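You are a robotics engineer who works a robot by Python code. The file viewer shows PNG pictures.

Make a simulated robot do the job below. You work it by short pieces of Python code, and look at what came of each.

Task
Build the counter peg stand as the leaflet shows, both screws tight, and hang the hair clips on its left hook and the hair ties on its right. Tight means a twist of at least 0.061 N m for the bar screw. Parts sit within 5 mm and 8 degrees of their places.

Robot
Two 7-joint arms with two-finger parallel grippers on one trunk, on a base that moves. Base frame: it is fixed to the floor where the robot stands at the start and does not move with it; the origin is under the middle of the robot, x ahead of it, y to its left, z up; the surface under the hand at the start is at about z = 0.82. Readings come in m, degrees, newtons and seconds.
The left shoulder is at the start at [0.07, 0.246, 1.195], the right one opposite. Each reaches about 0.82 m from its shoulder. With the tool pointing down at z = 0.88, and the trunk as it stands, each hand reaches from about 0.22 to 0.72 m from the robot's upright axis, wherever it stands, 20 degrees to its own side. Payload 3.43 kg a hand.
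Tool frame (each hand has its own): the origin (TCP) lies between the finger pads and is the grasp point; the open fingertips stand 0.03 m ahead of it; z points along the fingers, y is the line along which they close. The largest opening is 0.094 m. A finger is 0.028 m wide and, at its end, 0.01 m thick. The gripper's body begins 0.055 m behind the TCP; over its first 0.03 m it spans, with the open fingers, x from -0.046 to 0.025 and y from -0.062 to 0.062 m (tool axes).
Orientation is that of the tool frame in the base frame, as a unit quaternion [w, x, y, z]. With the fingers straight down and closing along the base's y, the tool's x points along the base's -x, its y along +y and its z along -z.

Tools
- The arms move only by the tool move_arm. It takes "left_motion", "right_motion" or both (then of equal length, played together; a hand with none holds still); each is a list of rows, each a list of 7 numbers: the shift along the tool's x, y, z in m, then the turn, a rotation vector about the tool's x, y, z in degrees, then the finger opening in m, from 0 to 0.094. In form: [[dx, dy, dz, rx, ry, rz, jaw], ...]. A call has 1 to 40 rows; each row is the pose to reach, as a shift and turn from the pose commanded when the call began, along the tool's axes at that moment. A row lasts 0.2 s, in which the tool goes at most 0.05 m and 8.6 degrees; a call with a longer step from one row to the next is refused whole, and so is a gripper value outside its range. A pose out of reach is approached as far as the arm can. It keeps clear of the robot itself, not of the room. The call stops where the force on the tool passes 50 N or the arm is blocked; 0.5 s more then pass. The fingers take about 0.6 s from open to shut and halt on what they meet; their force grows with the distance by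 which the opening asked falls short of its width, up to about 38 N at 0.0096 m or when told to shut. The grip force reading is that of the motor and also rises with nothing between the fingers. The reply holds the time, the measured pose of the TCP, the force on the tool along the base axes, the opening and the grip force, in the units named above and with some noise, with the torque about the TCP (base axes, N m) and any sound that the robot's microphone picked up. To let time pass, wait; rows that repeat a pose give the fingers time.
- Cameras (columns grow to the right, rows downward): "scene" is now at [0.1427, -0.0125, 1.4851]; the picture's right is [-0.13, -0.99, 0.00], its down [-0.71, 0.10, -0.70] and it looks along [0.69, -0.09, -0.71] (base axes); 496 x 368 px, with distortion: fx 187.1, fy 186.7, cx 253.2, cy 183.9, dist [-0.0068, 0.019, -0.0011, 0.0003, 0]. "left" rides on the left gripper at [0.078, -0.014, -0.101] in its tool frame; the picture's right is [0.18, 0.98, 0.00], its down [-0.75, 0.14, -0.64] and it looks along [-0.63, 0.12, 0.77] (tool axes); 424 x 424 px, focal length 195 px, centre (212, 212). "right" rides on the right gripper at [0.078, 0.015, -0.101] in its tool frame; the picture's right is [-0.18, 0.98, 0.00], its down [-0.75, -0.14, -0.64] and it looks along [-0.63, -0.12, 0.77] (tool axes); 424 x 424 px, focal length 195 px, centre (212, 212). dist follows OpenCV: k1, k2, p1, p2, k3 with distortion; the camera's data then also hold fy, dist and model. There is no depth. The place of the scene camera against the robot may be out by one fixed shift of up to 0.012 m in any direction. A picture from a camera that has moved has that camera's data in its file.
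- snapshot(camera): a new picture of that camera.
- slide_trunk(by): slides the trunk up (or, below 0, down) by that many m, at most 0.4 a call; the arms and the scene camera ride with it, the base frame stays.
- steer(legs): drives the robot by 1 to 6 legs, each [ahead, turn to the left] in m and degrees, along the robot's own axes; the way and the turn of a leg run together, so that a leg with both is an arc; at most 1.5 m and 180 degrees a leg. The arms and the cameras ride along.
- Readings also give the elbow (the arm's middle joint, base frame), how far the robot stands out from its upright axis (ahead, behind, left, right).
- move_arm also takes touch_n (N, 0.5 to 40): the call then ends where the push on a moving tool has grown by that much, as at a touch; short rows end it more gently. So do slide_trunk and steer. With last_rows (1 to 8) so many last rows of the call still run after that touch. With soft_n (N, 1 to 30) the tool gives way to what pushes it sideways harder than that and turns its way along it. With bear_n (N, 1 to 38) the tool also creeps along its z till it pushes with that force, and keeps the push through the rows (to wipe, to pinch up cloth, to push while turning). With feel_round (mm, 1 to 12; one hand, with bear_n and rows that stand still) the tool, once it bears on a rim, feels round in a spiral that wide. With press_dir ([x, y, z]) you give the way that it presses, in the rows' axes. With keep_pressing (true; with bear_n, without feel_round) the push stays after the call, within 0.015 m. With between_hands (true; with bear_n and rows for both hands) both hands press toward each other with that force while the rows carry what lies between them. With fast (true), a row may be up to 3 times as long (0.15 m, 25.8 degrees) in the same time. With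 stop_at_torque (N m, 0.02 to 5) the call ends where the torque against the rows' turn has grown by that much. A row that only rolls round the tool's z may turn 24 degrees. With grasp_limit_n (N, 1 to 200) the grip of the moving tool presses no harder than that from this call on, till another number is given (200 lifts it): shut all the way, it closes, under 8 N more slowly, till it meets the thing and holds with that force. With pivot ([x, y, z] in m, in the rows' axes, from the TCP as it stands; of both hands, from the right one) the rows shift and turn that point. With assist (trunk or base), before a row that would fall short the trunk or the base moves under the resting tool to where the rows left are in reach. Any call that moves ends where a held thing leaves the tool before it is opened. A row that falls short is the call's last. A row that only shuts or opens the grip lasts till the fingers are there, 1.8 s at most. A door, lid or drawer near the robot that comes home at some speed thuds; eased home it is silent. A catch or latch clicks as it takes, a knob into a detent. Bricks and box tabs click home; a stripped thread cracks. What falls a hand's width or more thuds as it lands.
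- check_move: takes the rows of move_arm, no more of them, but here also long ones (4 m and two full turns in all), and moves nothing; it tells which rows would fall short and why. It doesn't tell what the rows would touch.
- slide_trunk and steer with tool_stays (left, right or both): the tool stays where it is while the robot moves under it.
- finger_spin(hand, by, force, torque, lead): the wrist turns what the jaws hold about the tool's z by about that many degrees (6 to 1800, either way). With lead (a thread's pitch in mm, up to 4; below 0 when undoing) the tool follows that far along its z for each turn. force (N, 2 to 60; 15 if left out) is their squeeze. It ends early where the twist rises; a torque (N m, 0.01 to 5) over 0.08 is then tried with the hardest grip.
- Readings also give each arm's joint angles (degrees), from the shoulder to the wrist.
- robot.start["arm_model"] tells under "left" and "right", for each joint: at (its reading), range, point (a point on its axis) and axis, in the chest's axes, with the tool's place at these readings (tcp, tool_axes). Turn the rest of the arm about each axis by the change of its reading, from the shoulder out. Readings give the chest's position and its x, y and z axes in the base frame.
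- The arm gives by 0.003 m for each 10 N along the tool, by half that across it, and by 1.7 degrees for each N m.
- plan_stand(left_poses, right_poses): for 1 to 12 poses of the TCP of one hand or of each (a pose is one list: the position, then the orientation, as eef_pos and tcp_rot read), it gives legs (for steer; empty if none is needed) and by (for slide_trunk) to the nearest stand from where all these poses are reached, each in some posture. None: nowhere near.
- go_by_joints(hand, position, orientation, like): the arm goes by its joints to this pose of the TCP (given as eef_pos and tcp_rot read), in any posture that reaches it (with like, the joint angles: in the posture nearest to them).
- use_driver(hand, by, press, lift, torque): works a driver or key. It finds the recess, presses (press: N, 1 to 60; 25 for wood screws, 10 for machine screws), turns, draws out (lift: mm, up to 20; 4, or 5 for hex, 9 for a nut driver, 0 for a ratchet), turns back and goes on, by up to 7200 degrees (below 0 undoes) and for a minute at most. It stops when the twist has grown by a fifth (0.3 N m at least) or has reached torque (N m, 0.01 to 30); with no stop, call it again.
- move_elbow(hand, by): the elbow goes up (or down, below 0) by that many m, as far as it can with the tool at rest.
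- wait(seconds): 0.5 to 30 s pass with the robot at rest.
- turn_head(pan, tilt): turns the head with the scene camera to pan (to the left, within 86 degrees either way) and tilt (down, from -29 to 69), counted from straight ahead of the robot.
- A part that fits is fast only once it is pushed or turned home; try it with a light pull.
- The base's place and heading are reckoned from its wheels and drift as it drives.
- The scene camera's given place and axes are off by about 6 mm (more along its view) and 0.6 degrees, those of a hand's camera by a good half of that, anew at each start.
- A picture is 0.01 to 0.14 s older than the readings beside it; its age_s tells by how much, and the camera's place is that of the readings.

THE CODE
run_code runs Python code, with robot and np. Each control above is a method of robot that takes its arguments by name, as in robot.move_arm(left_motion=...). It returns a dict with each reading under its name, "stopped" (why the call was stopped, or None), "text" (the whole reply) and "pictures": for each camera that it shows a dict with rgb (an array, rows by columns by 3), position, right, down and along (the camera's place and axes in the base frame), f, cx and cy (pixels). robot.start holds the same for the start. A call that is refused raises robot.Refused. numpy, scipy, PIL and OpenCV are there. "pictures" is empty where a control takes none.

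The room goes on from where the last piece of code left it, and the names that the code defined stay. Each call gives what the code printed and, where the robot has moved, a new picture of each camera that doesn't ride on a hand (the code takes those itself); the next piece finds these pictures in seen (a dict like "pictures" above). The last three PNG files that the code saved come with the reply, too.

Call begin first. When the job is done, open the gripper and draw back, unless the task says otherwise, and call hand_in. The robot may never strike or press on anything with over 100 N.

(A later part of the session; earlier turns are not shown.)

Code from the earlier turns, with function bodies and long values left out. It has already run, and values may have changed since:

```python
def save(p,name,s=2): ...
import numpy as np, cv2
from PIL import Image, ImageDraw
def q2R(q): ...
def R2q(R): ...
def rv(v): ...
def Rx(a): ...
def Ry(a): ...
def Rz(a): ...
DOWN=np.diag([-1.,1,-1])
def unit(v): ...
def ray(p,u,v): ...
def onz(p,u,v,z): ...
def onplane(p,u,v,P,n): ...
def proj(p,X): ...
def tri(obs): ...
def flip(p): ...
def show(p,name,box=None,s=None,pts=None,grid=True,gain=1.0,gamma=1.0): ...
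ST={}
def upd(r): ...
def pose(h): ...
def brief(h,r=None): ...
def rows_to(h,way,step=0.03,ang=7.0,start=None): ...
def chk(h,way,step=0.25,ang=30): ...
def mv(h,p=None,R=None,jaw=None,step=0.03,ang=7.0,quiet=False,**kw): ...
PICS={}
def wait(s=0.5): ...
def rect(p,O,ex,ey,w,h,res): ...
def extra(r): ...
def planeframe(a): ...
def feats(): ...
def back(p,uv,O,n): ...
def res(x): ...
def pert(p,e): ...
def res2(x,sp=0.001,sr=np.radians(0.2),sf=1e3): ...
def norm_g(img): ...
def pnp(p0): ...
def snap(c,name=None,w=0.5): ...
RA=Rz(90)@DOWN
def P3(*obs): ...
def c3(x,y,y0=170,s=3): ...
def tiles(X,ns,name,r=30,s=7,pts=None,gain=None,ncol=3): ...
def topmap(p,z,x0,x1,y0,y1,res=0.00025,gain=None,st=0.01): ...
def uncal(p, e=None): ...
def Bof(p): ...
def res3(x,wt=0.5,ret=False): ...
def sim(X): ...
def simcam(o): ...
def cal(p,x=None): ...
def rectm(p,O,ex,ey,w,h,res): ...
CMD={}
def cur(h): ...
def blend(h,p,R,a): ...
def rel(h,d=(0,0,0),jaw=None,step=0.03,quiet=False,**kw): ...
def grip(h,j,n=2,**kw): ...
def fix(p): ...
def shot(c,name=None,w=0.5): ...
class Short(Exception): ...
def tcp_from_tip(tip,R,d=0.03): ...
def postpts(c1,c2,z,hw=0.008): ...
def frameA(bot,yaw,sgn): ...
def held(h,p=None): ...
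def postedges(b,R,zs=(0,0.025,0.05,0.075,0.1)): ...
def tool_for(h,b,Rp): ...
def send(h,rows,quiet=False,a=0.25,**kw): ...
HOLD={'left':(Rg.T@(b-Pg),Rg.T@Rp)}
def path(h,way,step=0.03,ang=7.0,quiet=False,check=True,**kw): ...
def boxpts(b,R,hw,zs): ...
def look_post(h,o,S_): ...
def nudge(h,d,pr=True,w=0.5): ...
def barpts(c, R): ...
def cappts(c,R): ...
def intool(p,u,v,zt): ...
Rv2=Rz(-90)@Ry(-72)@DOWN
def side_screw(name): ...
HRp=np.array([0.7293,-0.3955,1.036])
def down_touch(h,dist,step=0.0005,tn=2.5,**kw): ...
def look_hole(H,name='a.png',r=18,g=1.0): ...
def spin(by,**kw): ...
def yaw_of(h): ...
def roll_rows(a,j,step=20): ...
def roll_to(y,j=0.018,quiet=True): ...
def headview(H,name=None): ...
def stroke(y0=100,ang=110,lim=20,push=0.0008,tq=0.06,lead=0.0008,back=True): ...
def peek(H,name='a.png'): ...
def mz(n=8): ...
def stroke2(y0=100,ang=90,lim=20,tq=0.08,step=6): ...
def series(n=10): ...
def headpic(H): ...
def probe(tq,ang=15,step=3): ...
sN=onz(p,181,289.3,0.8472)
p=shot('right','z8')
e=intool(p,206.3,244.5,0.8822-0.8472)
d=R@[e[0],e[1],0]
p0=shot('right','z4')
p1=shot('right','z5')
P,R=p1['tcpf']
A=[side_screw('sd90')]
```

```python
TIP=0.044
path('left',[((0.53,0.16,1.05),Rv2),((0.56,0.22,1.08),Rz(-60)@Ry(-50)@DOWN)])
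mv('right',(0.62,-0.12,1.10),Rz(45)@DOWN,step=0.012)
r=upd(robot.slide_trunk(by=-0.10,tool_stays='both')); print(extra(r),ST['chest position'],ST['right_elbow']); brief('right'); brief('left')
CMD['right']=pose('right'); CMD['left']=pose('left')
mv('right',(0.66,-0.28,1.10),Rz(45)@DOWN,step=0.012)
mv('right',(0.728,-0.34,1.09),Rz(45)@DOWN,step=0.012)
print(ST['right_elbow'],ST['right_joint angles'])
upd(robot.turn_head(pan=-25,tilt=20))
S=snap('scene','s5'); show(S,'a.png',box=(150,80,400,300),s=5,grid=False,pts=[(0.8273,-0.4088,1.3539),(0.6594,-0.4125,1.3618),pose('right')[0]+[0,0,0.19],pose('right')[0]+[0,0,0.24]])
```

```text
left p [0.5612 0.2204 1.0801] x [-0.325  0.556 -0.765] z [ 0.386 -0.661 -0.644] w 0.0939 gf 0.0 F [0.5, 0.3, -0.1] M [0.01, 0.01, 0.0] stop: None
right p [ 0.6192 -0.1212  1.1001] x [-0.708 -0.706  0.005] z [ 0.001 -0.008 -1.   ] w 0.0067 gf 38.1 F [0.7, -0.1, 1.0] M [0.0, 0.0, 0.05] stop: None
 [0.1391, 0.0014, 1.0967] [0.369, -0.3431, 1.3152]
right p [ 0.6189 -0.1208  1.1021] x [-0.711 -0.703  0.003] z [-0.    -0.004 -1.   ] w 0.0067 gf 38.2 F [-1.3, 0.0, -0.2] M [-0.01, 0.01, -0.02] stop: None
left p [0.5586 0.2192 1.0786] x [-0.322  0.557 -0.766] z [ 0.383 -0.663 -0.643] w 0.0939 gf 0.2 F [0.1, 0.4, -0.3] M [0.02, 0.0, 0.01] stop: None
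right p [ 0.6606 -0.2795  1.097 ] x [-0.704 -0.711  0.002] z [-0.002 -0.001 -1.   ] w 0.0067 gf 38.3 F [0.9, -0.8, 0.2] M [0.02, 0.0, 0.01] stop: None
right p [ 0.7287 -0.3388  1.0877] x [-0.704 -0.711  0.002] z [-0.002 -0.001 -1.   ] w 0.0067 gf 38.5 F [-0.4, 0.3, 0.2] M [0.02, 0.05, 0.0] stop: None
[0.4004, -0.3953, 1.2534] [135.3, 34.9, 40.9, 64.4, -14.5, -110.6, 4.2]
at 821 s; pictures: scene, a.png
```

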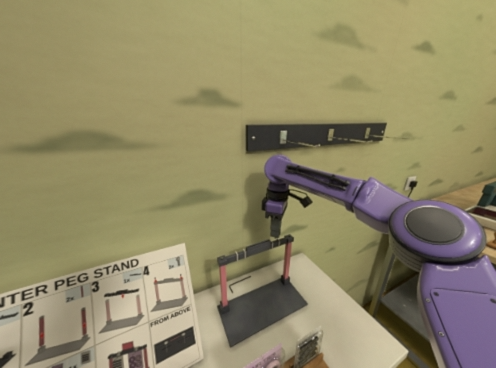

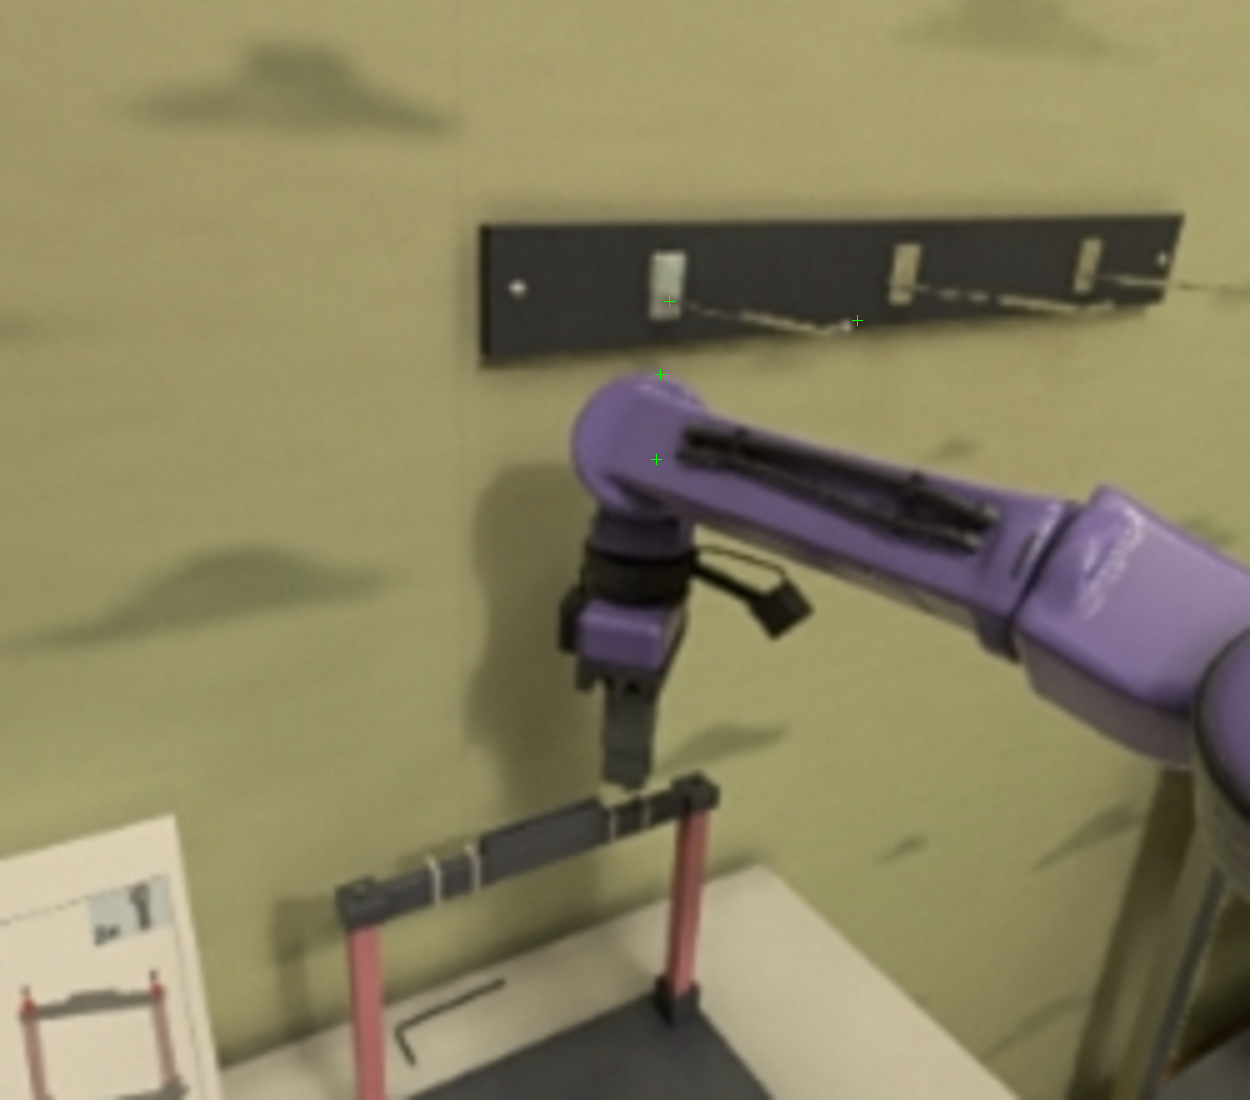

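```python
mv('right',(HRp[0]+0.018,HRp[1],1.087),Rz(0)@DOWN,step=0.01); q1=shot('right','o1')
mv('right',(HRp[0],HRp[1]+0.018,1.087),Rz(90)@DOWN,step=0.01); q2=shot('right','o2')
print(ST['right_elbow'],ST['right_joint angles'])
tiles(HRp,[q1,q2],'a.png',r=18,s=16,gain=2.2,pts=[HRp])
```

```text
right p [ 0.7481 -0.3943  1.0853] x [-1.    -0.002 -0.   ] z [-0.     0.008 -1.   ] w 0.0067 gf 37.7 F [0.0, -0.2, -0.6] M [0.0, -0.03, 0.0] stop: None
right p [ 0.7304 -0.3778  1.0862] x [-0.    -1.    -0.004] z [-0.001  0.004 -1.   ] w 0.0067 gf 37.5 F [-0.3, 0.4, -0.2] M [0.0, -0.01, 0.0] stop: None
[0.4006, -0.4156, 1.2295] [129.3, 40.9, 51.3, 60.7, -20.5, -117.5, -39.3]
at 827 s; pictures: scene, a.png
```

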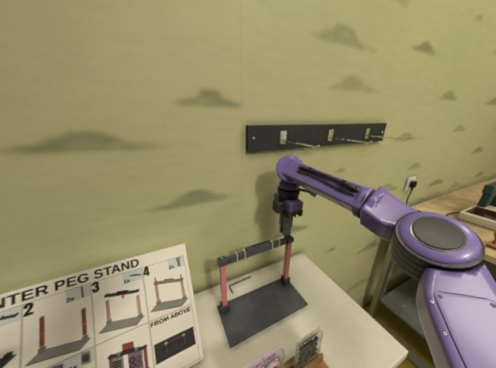

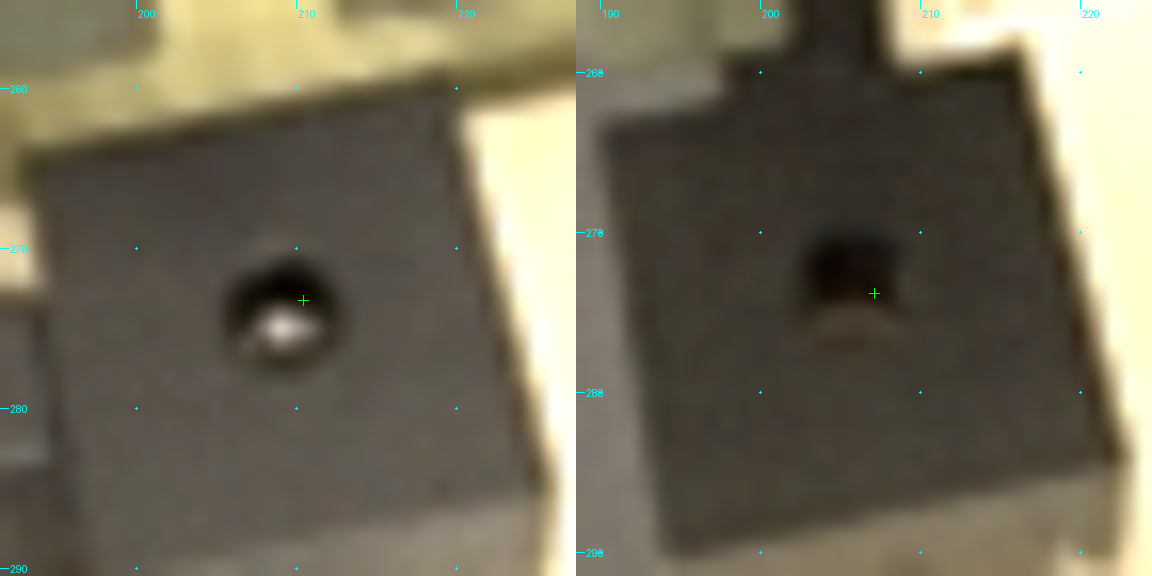

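```python
h1=onz(q1,209.2,274.2,1.036); h2=onz(q2,205.7,273.8,1.036); print(h1,h2,tri([(q1,209.2,274.2),(q2,205.7,273.8)]))
P,R=q2['tcpf']; tip=P+R[:,2]*TIP; d=h2-tip; d[2]=-0.003; print(d)
nudge('right',d)
q=shot('right','n1'); P,R=q['tcpf']; print('tip',P+R[:,2]*TIP)
tiles(HRp+[0,0,0.003],[q],'a.png',r=16,s=18,gain=2.2,pts=[h2,P+R[:,2]*TIP])
```

```text
[ 0.7287 -0.3944  1.036 ] [ 0.7281 -0.3952  1.036 ] (array([ 0.7285, -0.3947,  1.0354]), [0.48, 0.48])
[-0.0026 -0.0181 -0.003 ]
[ 0.7283 -0.3953  1.0841] [-0.1, 0.0, 0.3] [0.01, 0.01, 0.02] 0.0067 
tip [ 0.7282 -0.3943  1.0398]
at 829 s; pictures: scene, a.png
```

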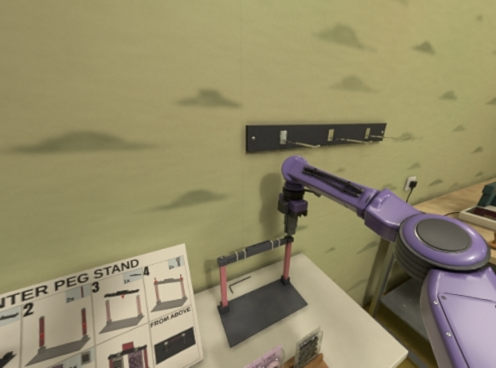

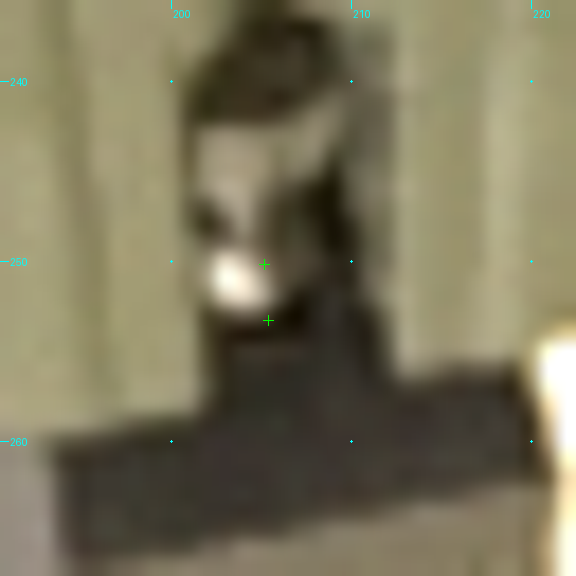

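```python
down_touch('right',0.0135)
q=shot('right','n1'); P,R=q['tcpf']; print('tip',P+R[:,2]*TIP,ST['right_contact_force'])
tiles(HRp+[0,0,0.003],[q],'a.png',r=16,s=18,gain=2.2,pts=[h2,P+R[:,2]*TIP])
```

```text
right p [ 0.73   -0.3951  1.0713] x [-0.    -1.    -0.003] z [-0.003  0.003 -1.   ] w 0.0067 gf 37.6 F [-0.3, 0.0, -0.4] M [-0.03, -0.02, 0.01] stop: None
tip [ 0.7288 -0.3945  1.0262] [0.3, -0.9, 0.1]
at 835 s; pictures: scene, a.png
```

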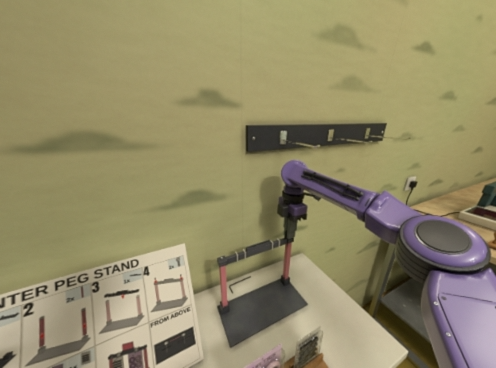

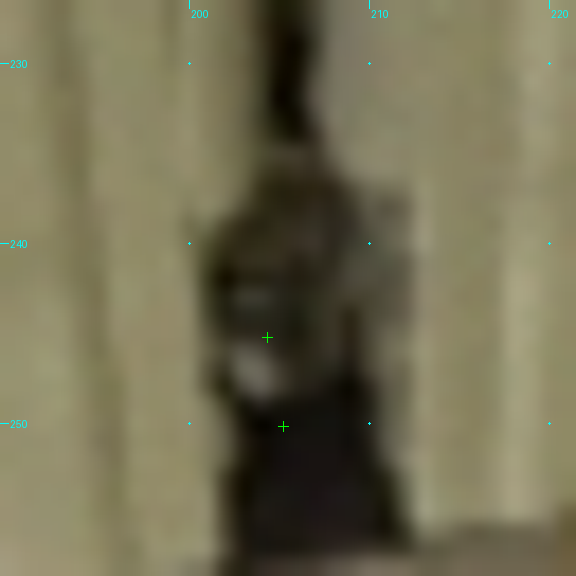

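```python
grip('right',0.018,n=2)
HRp=np.array([0.7286,-0.3948,1.036])
Rv5=Rz(-35)@Ry(-65)@DOWN
path('left',[((0.60,0.0,1.09),Rz(-45)@Ry(-60)@DOWN),((0.615,-0.2,1.08),Rv5),((0.62,-0.32,1.065),Rv5)])
print(ST['left_elbow'])
roll_to(110)
PK=[peek(HRp)]
Image.fromarray(np.hstack([k[0] for k in PK])).save('a.png'); print(PK[0][1]['tcpf'][0])
```

```text
right p [ 0.7279 -0.3945  1.0697] x [-0.    -1.    -0.003] z [-0.003  0.003 -1.   ] w 0.0178 gf 0.1 F [0.6, -0.3, -0.6] M [-0.01, 0.02, -0.01] stop: None
left p [ 0.6211 -0.321   1.0651] x [-0.348  0.244 -0.905] z [ 0.744 -0.517 -0.424] w 0.0939 gf 0.1 F [0.2, -0.5, -0.5] M [-0.03, -0.04, 0.02] stop: None
[0.4575, 0.1134, 1.1641]
[ 0.7278 -0.3949  1.0804]
at 844 s; pictures: scene, a.png
```

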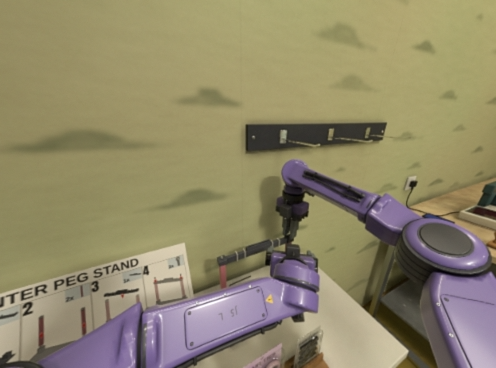

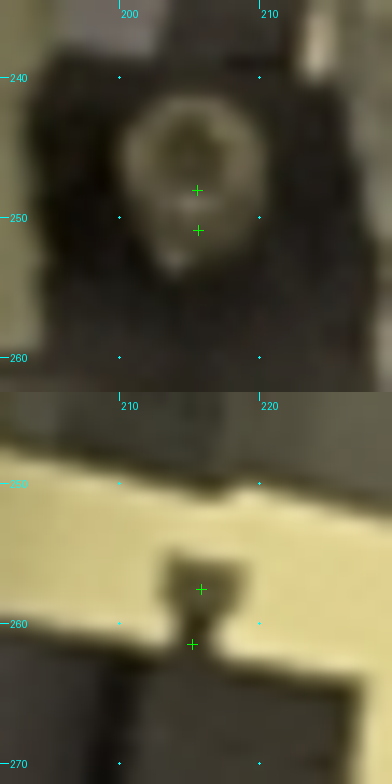

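```python
nudge('right',(0,0,-0.0008))
for i in range(8):
    r=stroke(y0=110,ang=90,push=0.0006,tq=0.06)
    if r['stopped']: break
PK.append(peek(HRp))
Image.fromarray(np.hstack([k[0] for k in PK])).save('a.png'); print(ST['right_elbow'])
```

```text
[ 0.7277 -0.3949  1.0687] [0.7, -1.1, 0.0] [0.01, -0.04, -0.02] 0.0178 
stroke w 0.0074 0.0074 F0 [0.4, -0.2, 3.0] F [0.2, 1.6, 1.8] M [0.03, -0.04, -0.01] turned 90 p [ 0.7271 -0.3961  1.0689] 
stroke w 0.0073 0.0073 F0 [-1.0, -0.4, 1.3] F [-0.2, -0.4, 0.7] M [-0.02, -0.01, 0.0] turned 90 p [ 0.728  -0.396   1.0687] 
stroke w 0.0072 0.0072 F0 [-0.4, -0.6, 2.7] F [0.8, 0.3, 1.0] M [0.04, -0.01, -0.01] turned 90 p [ 0.7271 -0.3961  1.069 ] 
stroke w 0.0074 0.007 F0 [0.1, 0.2, 1.3] F [-0.5, 0.2, 1.2] M [-0.02, -0.05, 0.04] turned 90 p [ 0.7282 -0.3949  1.0681] 
stroke w 0.0074 0.0074 F0 [0.3, -0.2, 0.5] F [0.2, -0.5, 0.2] M [0.02, -0.05, -0.02] turned 90 p [ 0.7287 -0.3964  1.0689] 
stroke w 0.0071 0.0071 F0 [-0.3, -0.1, 0.6] F [0.5, -0.2, 1.4] M [0.0, -0.01, 0.01] turned 90 p [ 0.7282 -0.3952  1.0667] 
stroke w 0.0074 0.0074 F0 [1.0, -0.4, -0.5] F [-0.3, -0.3, 0.3] M [-0.03, -0.03, 0.02] turned 90 p [ 0.7274 -0.3949  1.0672] 
stroke w 0.0073 0.0073 F0 [0.5, -0.6, 3.3] F [0.0, -0.7, 2.8] M [-0.04, 0.0, 0.05] turned 90 p [ 0.7283 -0.3941  1.0678] 
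[0.3975, -0.4323, 1.2142]
at 898 s; pictures: scene, a.png
```

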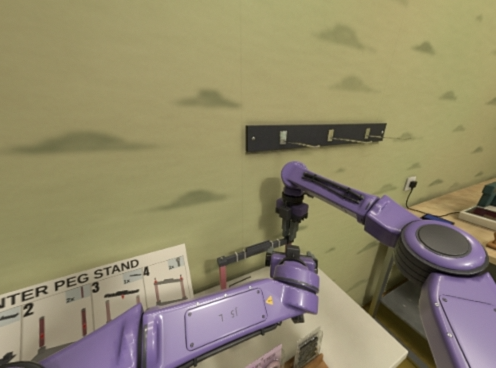

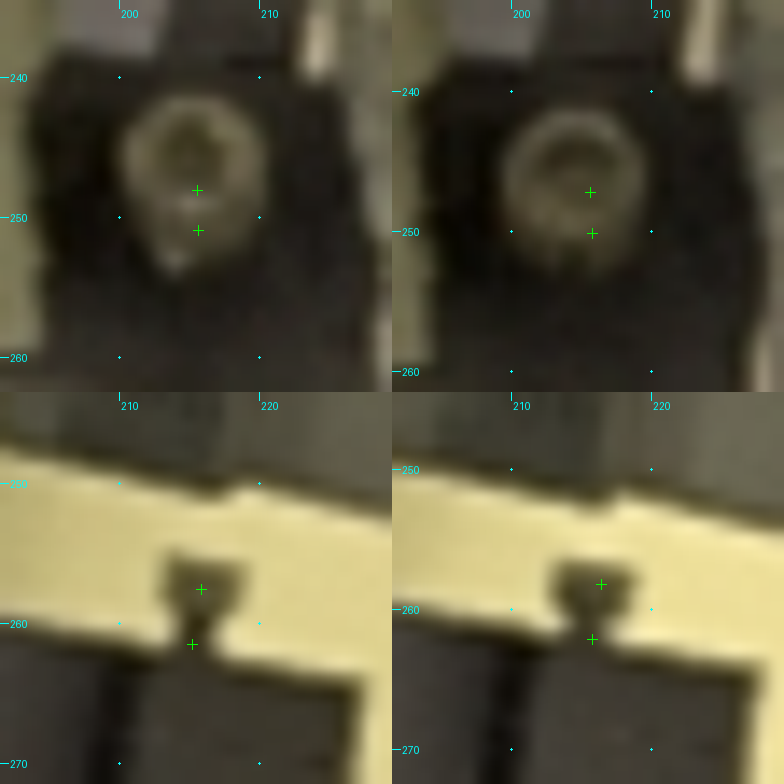

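```python
for i in range(12):
    r=stroke(y0=110,ang=90,push=0,lead=0,tq=0.06)
    if r['stopped']: break
PK.append(peek(HRp))
Image.fromarray(np.hstack([k[0] for k in PK])).save('a.png')
```

```text
stroke w 0.0072 0.0072 F0 [-0.3, -2.3, 1.2] F [0.5, 0.7, 0.9] M [-0.01, -0.03, 0.0] turned 90 p [ 0.7284 -0.3947  1.067 ] 
stroke w 0.007 0.007 F0 [-0.2, -0.4, 0.6] F [0.8, 0.7, 0.1] M [0.06, -0.01, -0.02] turned 90 p [ 0.7281 -0.3953  1.0667] 
stroke w 0.0075 0.0075 F0 [0.2, 0.5, 0.5] F [-0.1, 0.3, -0.5] M [0.02, 0.0, -0.03] turned 90 p [ 0.7285 -0.3944  1.0668] 
stroke w 0.0074 0.0074 F0 [-0.1, -0.8, 0.4] F [-1.0, 0.1, 1.1] M [0.0, 0.01, -0.03] turned 90 p [ 0.7287 -0.3952  1.0672] 
stroke w 0.0075 0.0075 F0 [0.5, -0.1, -0.4] F [-0.3, 0.7, 0.3] M [0.01, 0.06, 0.01] turned 90 p [ 0.7287 -0.3951  1.0667] 
stroke w 0.0069 0.0071 F0 [0.1, -0.8, 1.3] F [0.0, -1.3, -0.8] M [-0.05, 0.0, 0.01] turned 90 p [ 0.7289 -0.3944  1.0672] 
stroke w 0.0073 0.0073 F0 [-0.1, 0.5, -0.4] F [1.2, 0.8, 0.5] M [-0.04, -0.02, 0.01] turned 90 p [ 0.7285 -0.3947  1.0663] 
stroke w 0.0072 0.0072 F0 [0.2, -0.5, -1.5] F [-0.2, -0.7, -1.1] M [0.0, 0.0, 0.02] turned 90 p [ 0.7281 -0.3936  1.0669] 
right p [ 0.7279 -0.3954  1.0676] x [-0.372 -0.928 -0.002] z [ 0.002  0.001 -1.   ] w 0.0064 gf 23.1 F [0.4, 0.2, 0.3] M [0.01, 0.0, -0.02] stop: stopped in row 4 (right hand): the torque grew by the amount asked; the commanded pose is now the measured one
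  >> stopped in row 4 (right hand): the torque grew by the amount asked; the commanded pose is now the measured one
stroke w 0.007 0.0064 F0 [-1.0, -1.1, 1.1] F [0.4, 0.2, 0.3] M [0.01, 0.0, -0.02] turned 42 p [ 0.7279 -0.3954  1.0676] stopped in row 4 (right hand): the torque grew by the amount asked; the commanded pose is now the measured one
at 953 s; pictures: scene, a.png
```

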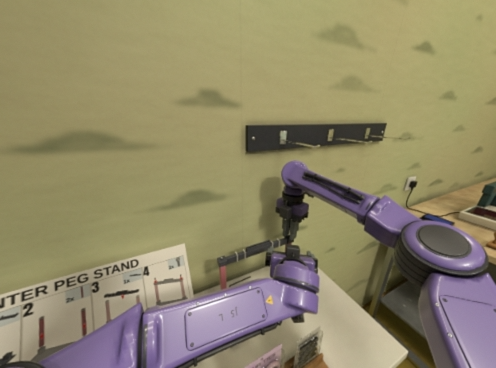

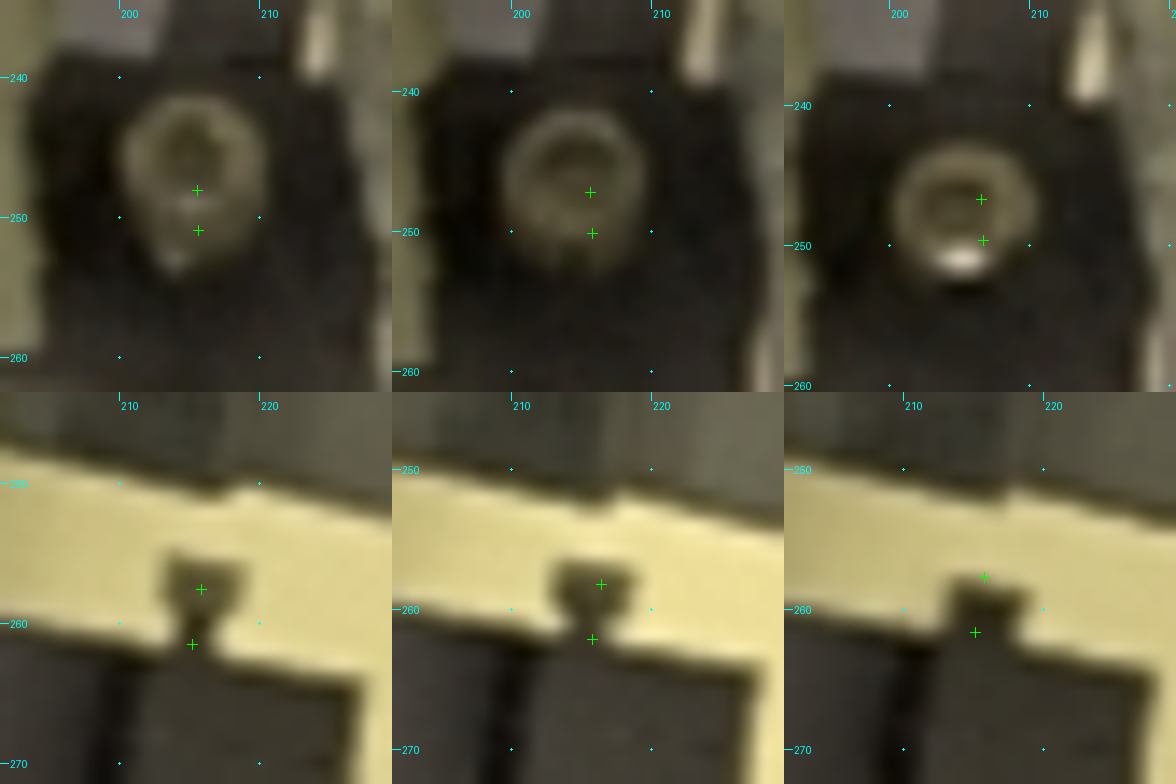

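```python
for tq in (0.02,0.03):
    ya=yaw_of('right')
    r=upd(robot.move_arm(right_motion=roll_rows(15,0.018,step=3),stop_at_torque=tq)); CMD['right']=pose('right') if r['stopped'] else blend('right',CMD['right'][0],CMD['right'][1]@Rz(15),0.1)
    print('free',tq,round(ya-yaw_of('right'),1),r['stopped'])
roll_to(110)
grip('right',0.014,n=1)
down_touch('right',0.004,step=0.00025,tn=2.5)
q=shot('right'); print(q['tcpf'][0],ST['right_contact_force'])
nudge('right',(0,0,0.0006))
send('right',[[0,0,0,0,0,0,0.0]],quiet=True,a=0,grasp_limit_n=200)
for i in range(3):
    r=send('right',roll_rows(20,0.0,step=4),quiet=True,a=0); print(ST['right_moment'],ST['right_contact_force'],ST['right_width'],ST['right_gripper_force'])
send('right',[[0,0,0,0,0,0,0.016]],quiet=True,a=0); roll_to(110,j=0.016)
for tq in (0.08,0.10,0.12,0.15):
    if not probe(tq): break
```

```text
free 0.02 15.0 None
free 0.03 15.0 None
right p [ 0.7283 -0.3957  1.0668] x [ 0.346 -0.938  0.   ] z [ 0.003  0.    -1.   ] w 0.0146 gf 0.0 F [0.0, 1.0, 0.0] M [-0.03, -0.02, -0.01] stop: None
right p [ 0.7277 -0.3952  1.0665] x [ 0.346 -0.938  0.   ] z [ 0.003  0.    -1.   ] w 0.0146 gf 0.1 F [0.5, 1.2, 0.8] M [0.0, -0.02, -0.03] stop: stopped in row 14 (right hand): the force on the tool changed by as much as was asked; the commanded pose now lies on the row's line, as far along as the tool got
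  >> stopped in row 14 (right hand): the force on the tool changed by as much as was asked; the commanded pose now lies on the row's line, as far along as the tool got
[ 0.7278 -0.3951  1.0666] [0.6, 0.2, 1.0]
[ 0.7284 -0.3954  1.0661] [-0.2, 0.3, 0.9] [-0.01, -0.02, -0.01] 0.0146 
[-0.05, 0.05, 0.08] [0.4, -1.4, -0.2] 0.0072 38.0
[-0.04, -0.05, 0.05] [-0.2, 0.2, -0.3] 0.0072 37.8
[-0.02, -0.01, 0.05] [0.1, -1.2, 2.1] 0.0072 37.9
tq 0.08 turned 1.3 Mz 0.0 Fz 0.0 w 0.0071 0.007 | stopped in row 3 (right hand): the torque grew by the amount
tq 0.1 turned 2.3 Mz 0.01 Fz 0.6 w 0.0071 0.0071 | stopped in row 3 (right hand): the torque grew by the amount
tq 0.12 turned 15.0 Mz 0.06 Fz -0.2 w 0.0071 0.0071 |
at 978 s; pictures: scene
```

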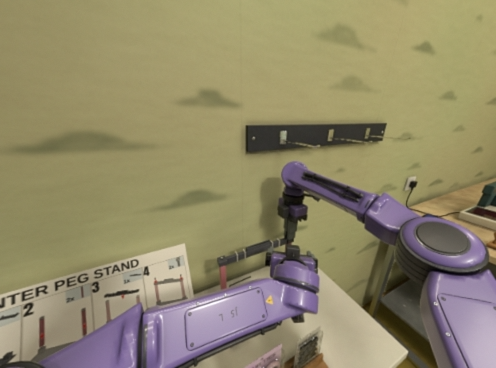

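```python
send('right',[[0,0,0,0,0,0,0.02]],quiet=True,a=0)
rel('right',(0,0,0.014),step=0.007)
A,q,p=headview(HRp); Image.fromarray(A).save('a.png')
path('left',[((0.61,-0.2,1.08),Rv5),((0.60,0.0,1.09),Rz(-45)@Ry(-60)@DOWN),((0.56,0.30,1.10),Rz(-40)@Ry(-20)@DOWN)])
path('right',[((0.68,-0.37,1.085),RA),((0.62,-0.25,1.09),RA),((0.60,-0.12,1.10),Rz(45)@DOWN)],step=0.02)
r=upd(robot.slide_trunk(by=0.10,tool_stays='both')); print(extra(r),ST['chest position'])
CMD['right']=pose('right'); CMD['left']=pose('left')
upd(robot.turn_head(pan=-10,tilt=50))
path('right',[((0.55,0.0,1.05),DOWN,0.06),((0.545,0.03,0.94),DOWN)]); shot('right','e1')
mv('right',(0.50,0.13,0.94),DOWN); shot('right','e2')
show(PICS['e1'],'b.png',box=(60,190,380,424),s=4,gain=1.5); show(PICS['e2'],'c.png',box=(60,190,380,424),s=4,gain=1.5)
```

```text
right p [ 0.7283 -0.3959  1.0796] x [ 0.03  -1.    -0.006] z [-0.006  0.006 -1.   ] w 0.02 gf 0.0 F [-0.2, -0.4, 0.3] M [0.02, -0.03, 0.03] stop: None
left p [0.5611 0.3003 1.1015] x [-0.719  0.602 -0.348] z [ 0.267 -0.223 -0.938] w 0.0939 gf 0.1 F [-0.2, 0.5, 0.0] M [-0.01, -0.02, -0.01] stop: None
right p [ 0.6002 -0.1191  1.099 ] x [-0.708 -0.706  0.001] z [ 0.005 -0.007 -1.   ] w 0.02 gf 0.0 F [0.1, 1.1, 0.2] M [0.02, -0.03, 0.01] stop: None
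 [0.1378, 0.0015, 1.195]
right p [0.5435 0.031  0.942 ] x [-1.    -0.004 -0.   ] z [-0.     0.002 -1.   ] w 0.0601 gf 0.1 F [-0.5, 0.7, 0.0] M [-0.02, 0.0, 0.04] stop: None
right p [0.4973 0.1297 0.943 ] x [-1.    -0.004 -0.002] z [ 0.002  0.004 -1.   ] w 0.0601 gf 0.1 F [0.3, 0.2, 0.4] M [0.03, -0.01, -0.04] stop: None
at 999 s; pictures: scene, a.png, b.png, c.png
```

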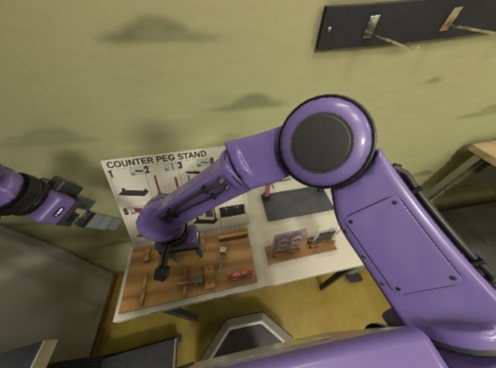

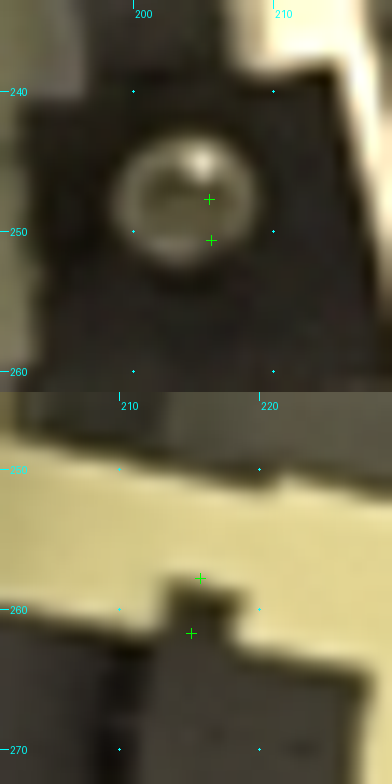

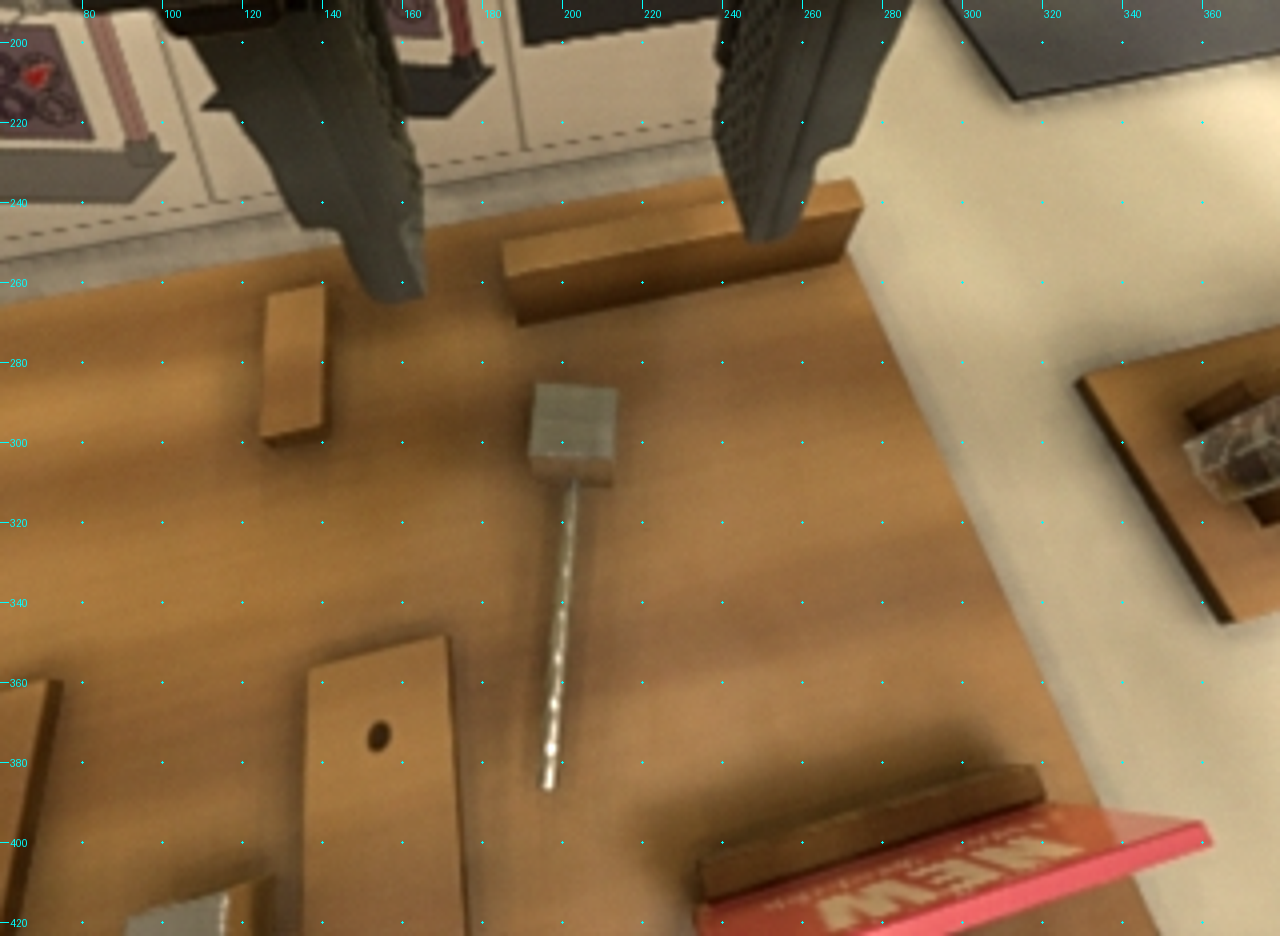

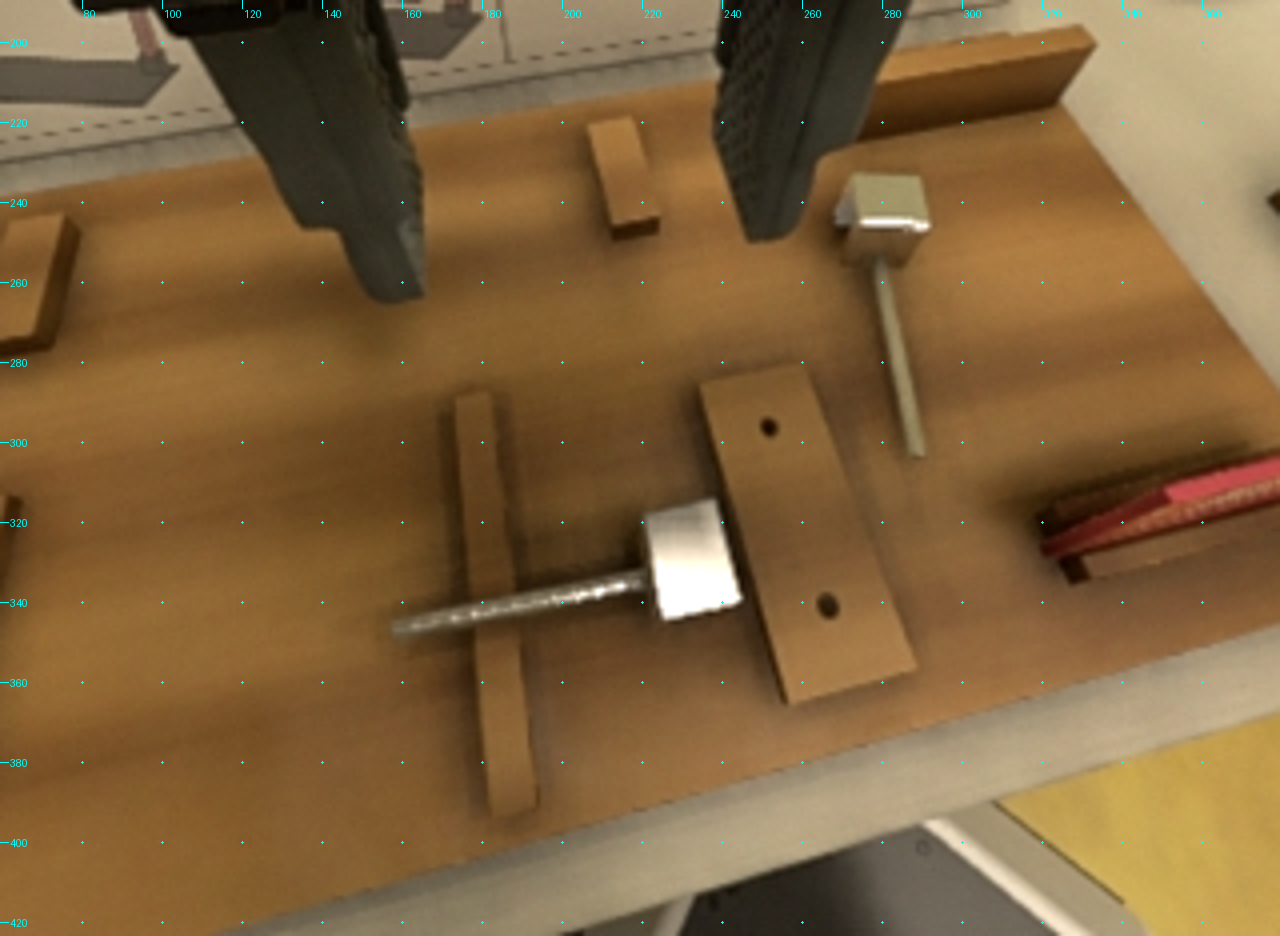

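```python
c2=[P3(('e1',193.3,285),('e2',272.7,232.7),('z2',270,283.5)),P3(('e1',213.5,286.3),('e2',289,233),('z2',273,302.5)),P3(('e1',213,303),('e2',291.7,246),('z2',254,303)),P3(('e1',191.7,302.7),('e2',274.5,244.5),('z2',253.5,283))]
for k in c2: print(k)
t2=P3(('e1',196.5,386.5),('e2',289,303.3),('z2',196.5,297)); print('tip2',t2)
print('root2',P3(('e1',202.3,310),('e2',279,254.5),('z2',252,301.5)))
c1=[P3(('e2',220.5,317.5),('a1',147,312)),P3(('e2',238.5,314.3),('a1',143.5,330)),P3(('e2',244.5,340),('a1',124,327.5)),P3(('e2',225,344.3),('a1',126.5,309.5))]
for k in c1: print(k)
t1=P3(('e2',157.5,347),('a1',153.5,249),('d1',188,360.5)); print('tip1',t1)
print('sign top left',P3(('z2',166.5,305.5),('z7',183,360),('e2',351,313),('t3',198.5,357)))
print('sign top right',P3(('e1',361,397.5),('t3',297.5,375.5)))
print('sign bottom left',P3(('e2',320,327),('t2',318,390)))
tiles((0.53,0.035,0.845),['z2','z7','e2'],'a.png',r=22,s=9,gain=1.8)
tiles((0.44,0.0,0.86),['g1','R0x'] if 0 else ['g1','z2'],'b.png',r=60,s=5,gain=1.6)
```

```text
(array([0.5322, 0.0455, 0.8556]), [0.62, 0.65, 0.22])
(array([0.5276, 0.0267, 0.8559]), [0.24, 0.06, 0.23])
(array([0.5116, 0.0301, 0.8544]), [1.64, 0.21, 1.43])
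(array([0.5164, 0.0492, 0.8554]), [0.36, 0.25, 0.12])
tip2 (array([0.4576, 0.0532, 0.84  ]), [0.61, 0.05, 0.65])
root2 (array([0.5133, 0.04  , 0.8352]), [0.72, 0.92, 0.43])
(array([0.4542, 0.1247, 0.8551]), [0.15, 0.15])
(array([0.454 , 0.108 , 0.8547]), [0.03, 0.03])
(array([0.4348, 0.1076, 0.8562]), [1.02, 1.02])
(array([0.4344, 0.1245, 0.8577]), [0.79, 0.79])
tip1 (array([0.4431, 0.1819, 0.8433]), [0.58, 0.66, 0.89])
sign top left (array([0.4334, 0.0282, 0.8853]), [0.19, 0.4, 0.67, 0.46])
sign top right (array([ 0.4366, -0.0479,  0.8831]), [0.32, 0.32])
sign bottom left (array([0.4337, 0.0294, 0.8316]), [0.14, 0.14])
at 999 s; pictures: a.png, b.png
```

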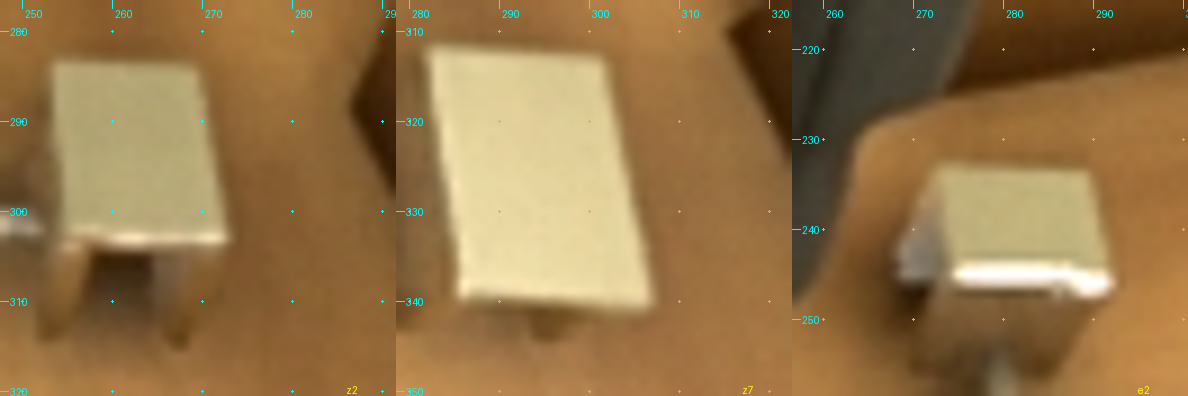

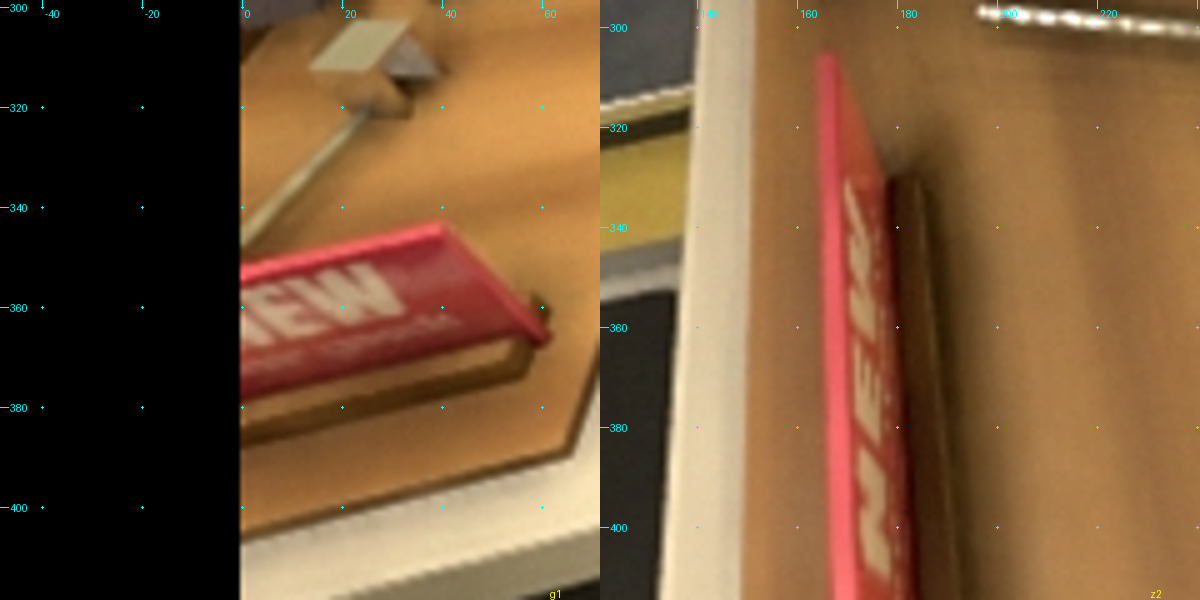

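```python
K2=np.array([0.5220,0.0379,0.8555]); Y2=-13.3
K1=np.array([0.4444,0.1162,0.8555]); Y1=-88.9
def clippts(c,Rk):
    return [c+Rk@[sx*0.0083,sy*0.0098,0] for sx in(1,-1) for sy in(1,-1)]+[c+Rk@[-0.066,0,-0.0145]]
Rk2=Rz(Y2)@RA
mv('right',(K2[0],K2[1]+0.02,0.93),Rk2,jaw=0.026)
mv('right',(K2[0],K2[1]+0.02,0.90),Rk2)
p=shot('right','e3'); show(p,'a.png',box=(110,220,260,330),s=8,gain=1.5,pts=clippts(K2,Rz(Y2)))
```

```text
right p [0.5231 0.0584 0.9277] x [-0.233 -0.972 -0.001] z [-0.007  0.002 -1.   ] w 0.0258 gf 0.0 F [0.9, -0.2, -0.1] M [0.0, -0.01, -0.01] stop: None
right p [0.5238 0.0575 0.8989] x [-0.233 -0.972  0.   ] z [-0.003  0.    -1.   ] w 0.0258 gf 0.0 F [-1.1, 1.0, -0.1] M [-0.01, -0.01, -0.01] stop: None
at 1003 s; pictures: scene, a.png
```

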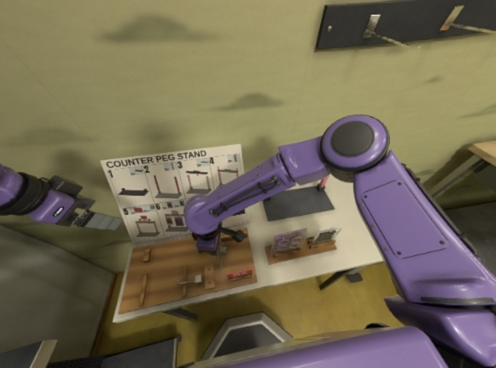

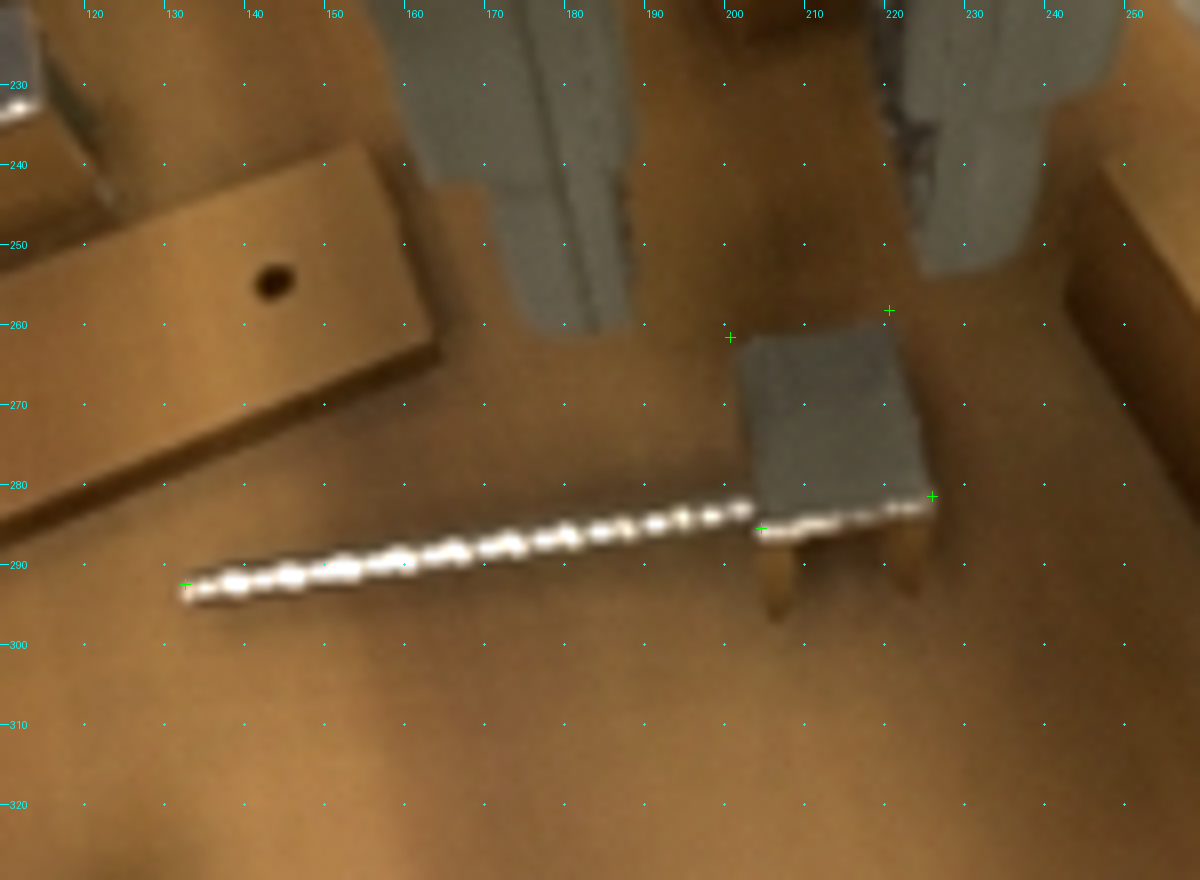

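```python
K2=K2+[0.0002,-0.0007,0]
mv('right',(K2[0],K2[1],0.895),Rk2,step=0.01)
mv('right',(K2[0],K2[1],0.875),Rk2,step=0.003,touch_n=3)
p0=shot('right','e4')
grip('right',0.0,n=1,grasp_limit_n=25)
p1=shot('right','e5'); Pg,Rg=p1['tcpf']
h0=Rg.T@(K2-Pg); print(h0); h0[1]=0
HOLD['right']=(h0,RA.T)
rel('right',(0,0,0.02),step=0.004)
p=shot('right','e6'); brief('right')
tiles(K2,[p0],'a.png',r=35,s=10,gain=1.8,pts=clippts(K2,Rz(Y2)))
show(p,'b.png',box=(100,210,250,300),s=8,gain=1.6,pts=clippts(*held('right',p)))
```

```text
right p [0.5227 0.0377 0.8952] x [-0.233 -0.972  0.002] z [-0.002 -0.001 -1.   ] w 0.0258 gf 0.1 F [-0.6, 0.4, 0.1] M [0.02, 0.05, -0.01] stop: None
right p [0.5232 0.0373 0.8747] x [-0.233 -0.972  0.003] z [-0.003 -0.002 -1.   ] w 0.0258 gf 0.1 F [0.3, -0.7, 0.4] M [-0.03, -0.01, 0.0] stop: None
right p [0.5235 0.0375 0.8745] x [-0.233 -0.972  0.003] z [-0.003 -0.002 -1.   ] w 0.016 gf 24.2 F [0.0, 0.4, 0.3] M [-0.01, 0.02, -0.01] stop: None
[0.0006 0.0002 0.0191]
right p [0.5237 0.0378 0.8951] x [-0.233 -0.972  0.003] z [-0.003 -0.002 -1.   ] w 0.016 gf 23.1 F [0.5, 0.4, 0.5] M [-0.02, 0.01, 0.03] stop: None
right p [0.5239 0.0381 0.8947] x [-0.233 -0.972  0.003] z [-0.003 -0.002 -1.   ] w 0.016 gf 22.9 F [0.2, -0.6, -0.1] M [-0.01, 0.01, -0.03] stop: None
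at 1010 s; pictures: scene, a.png, b.png
```

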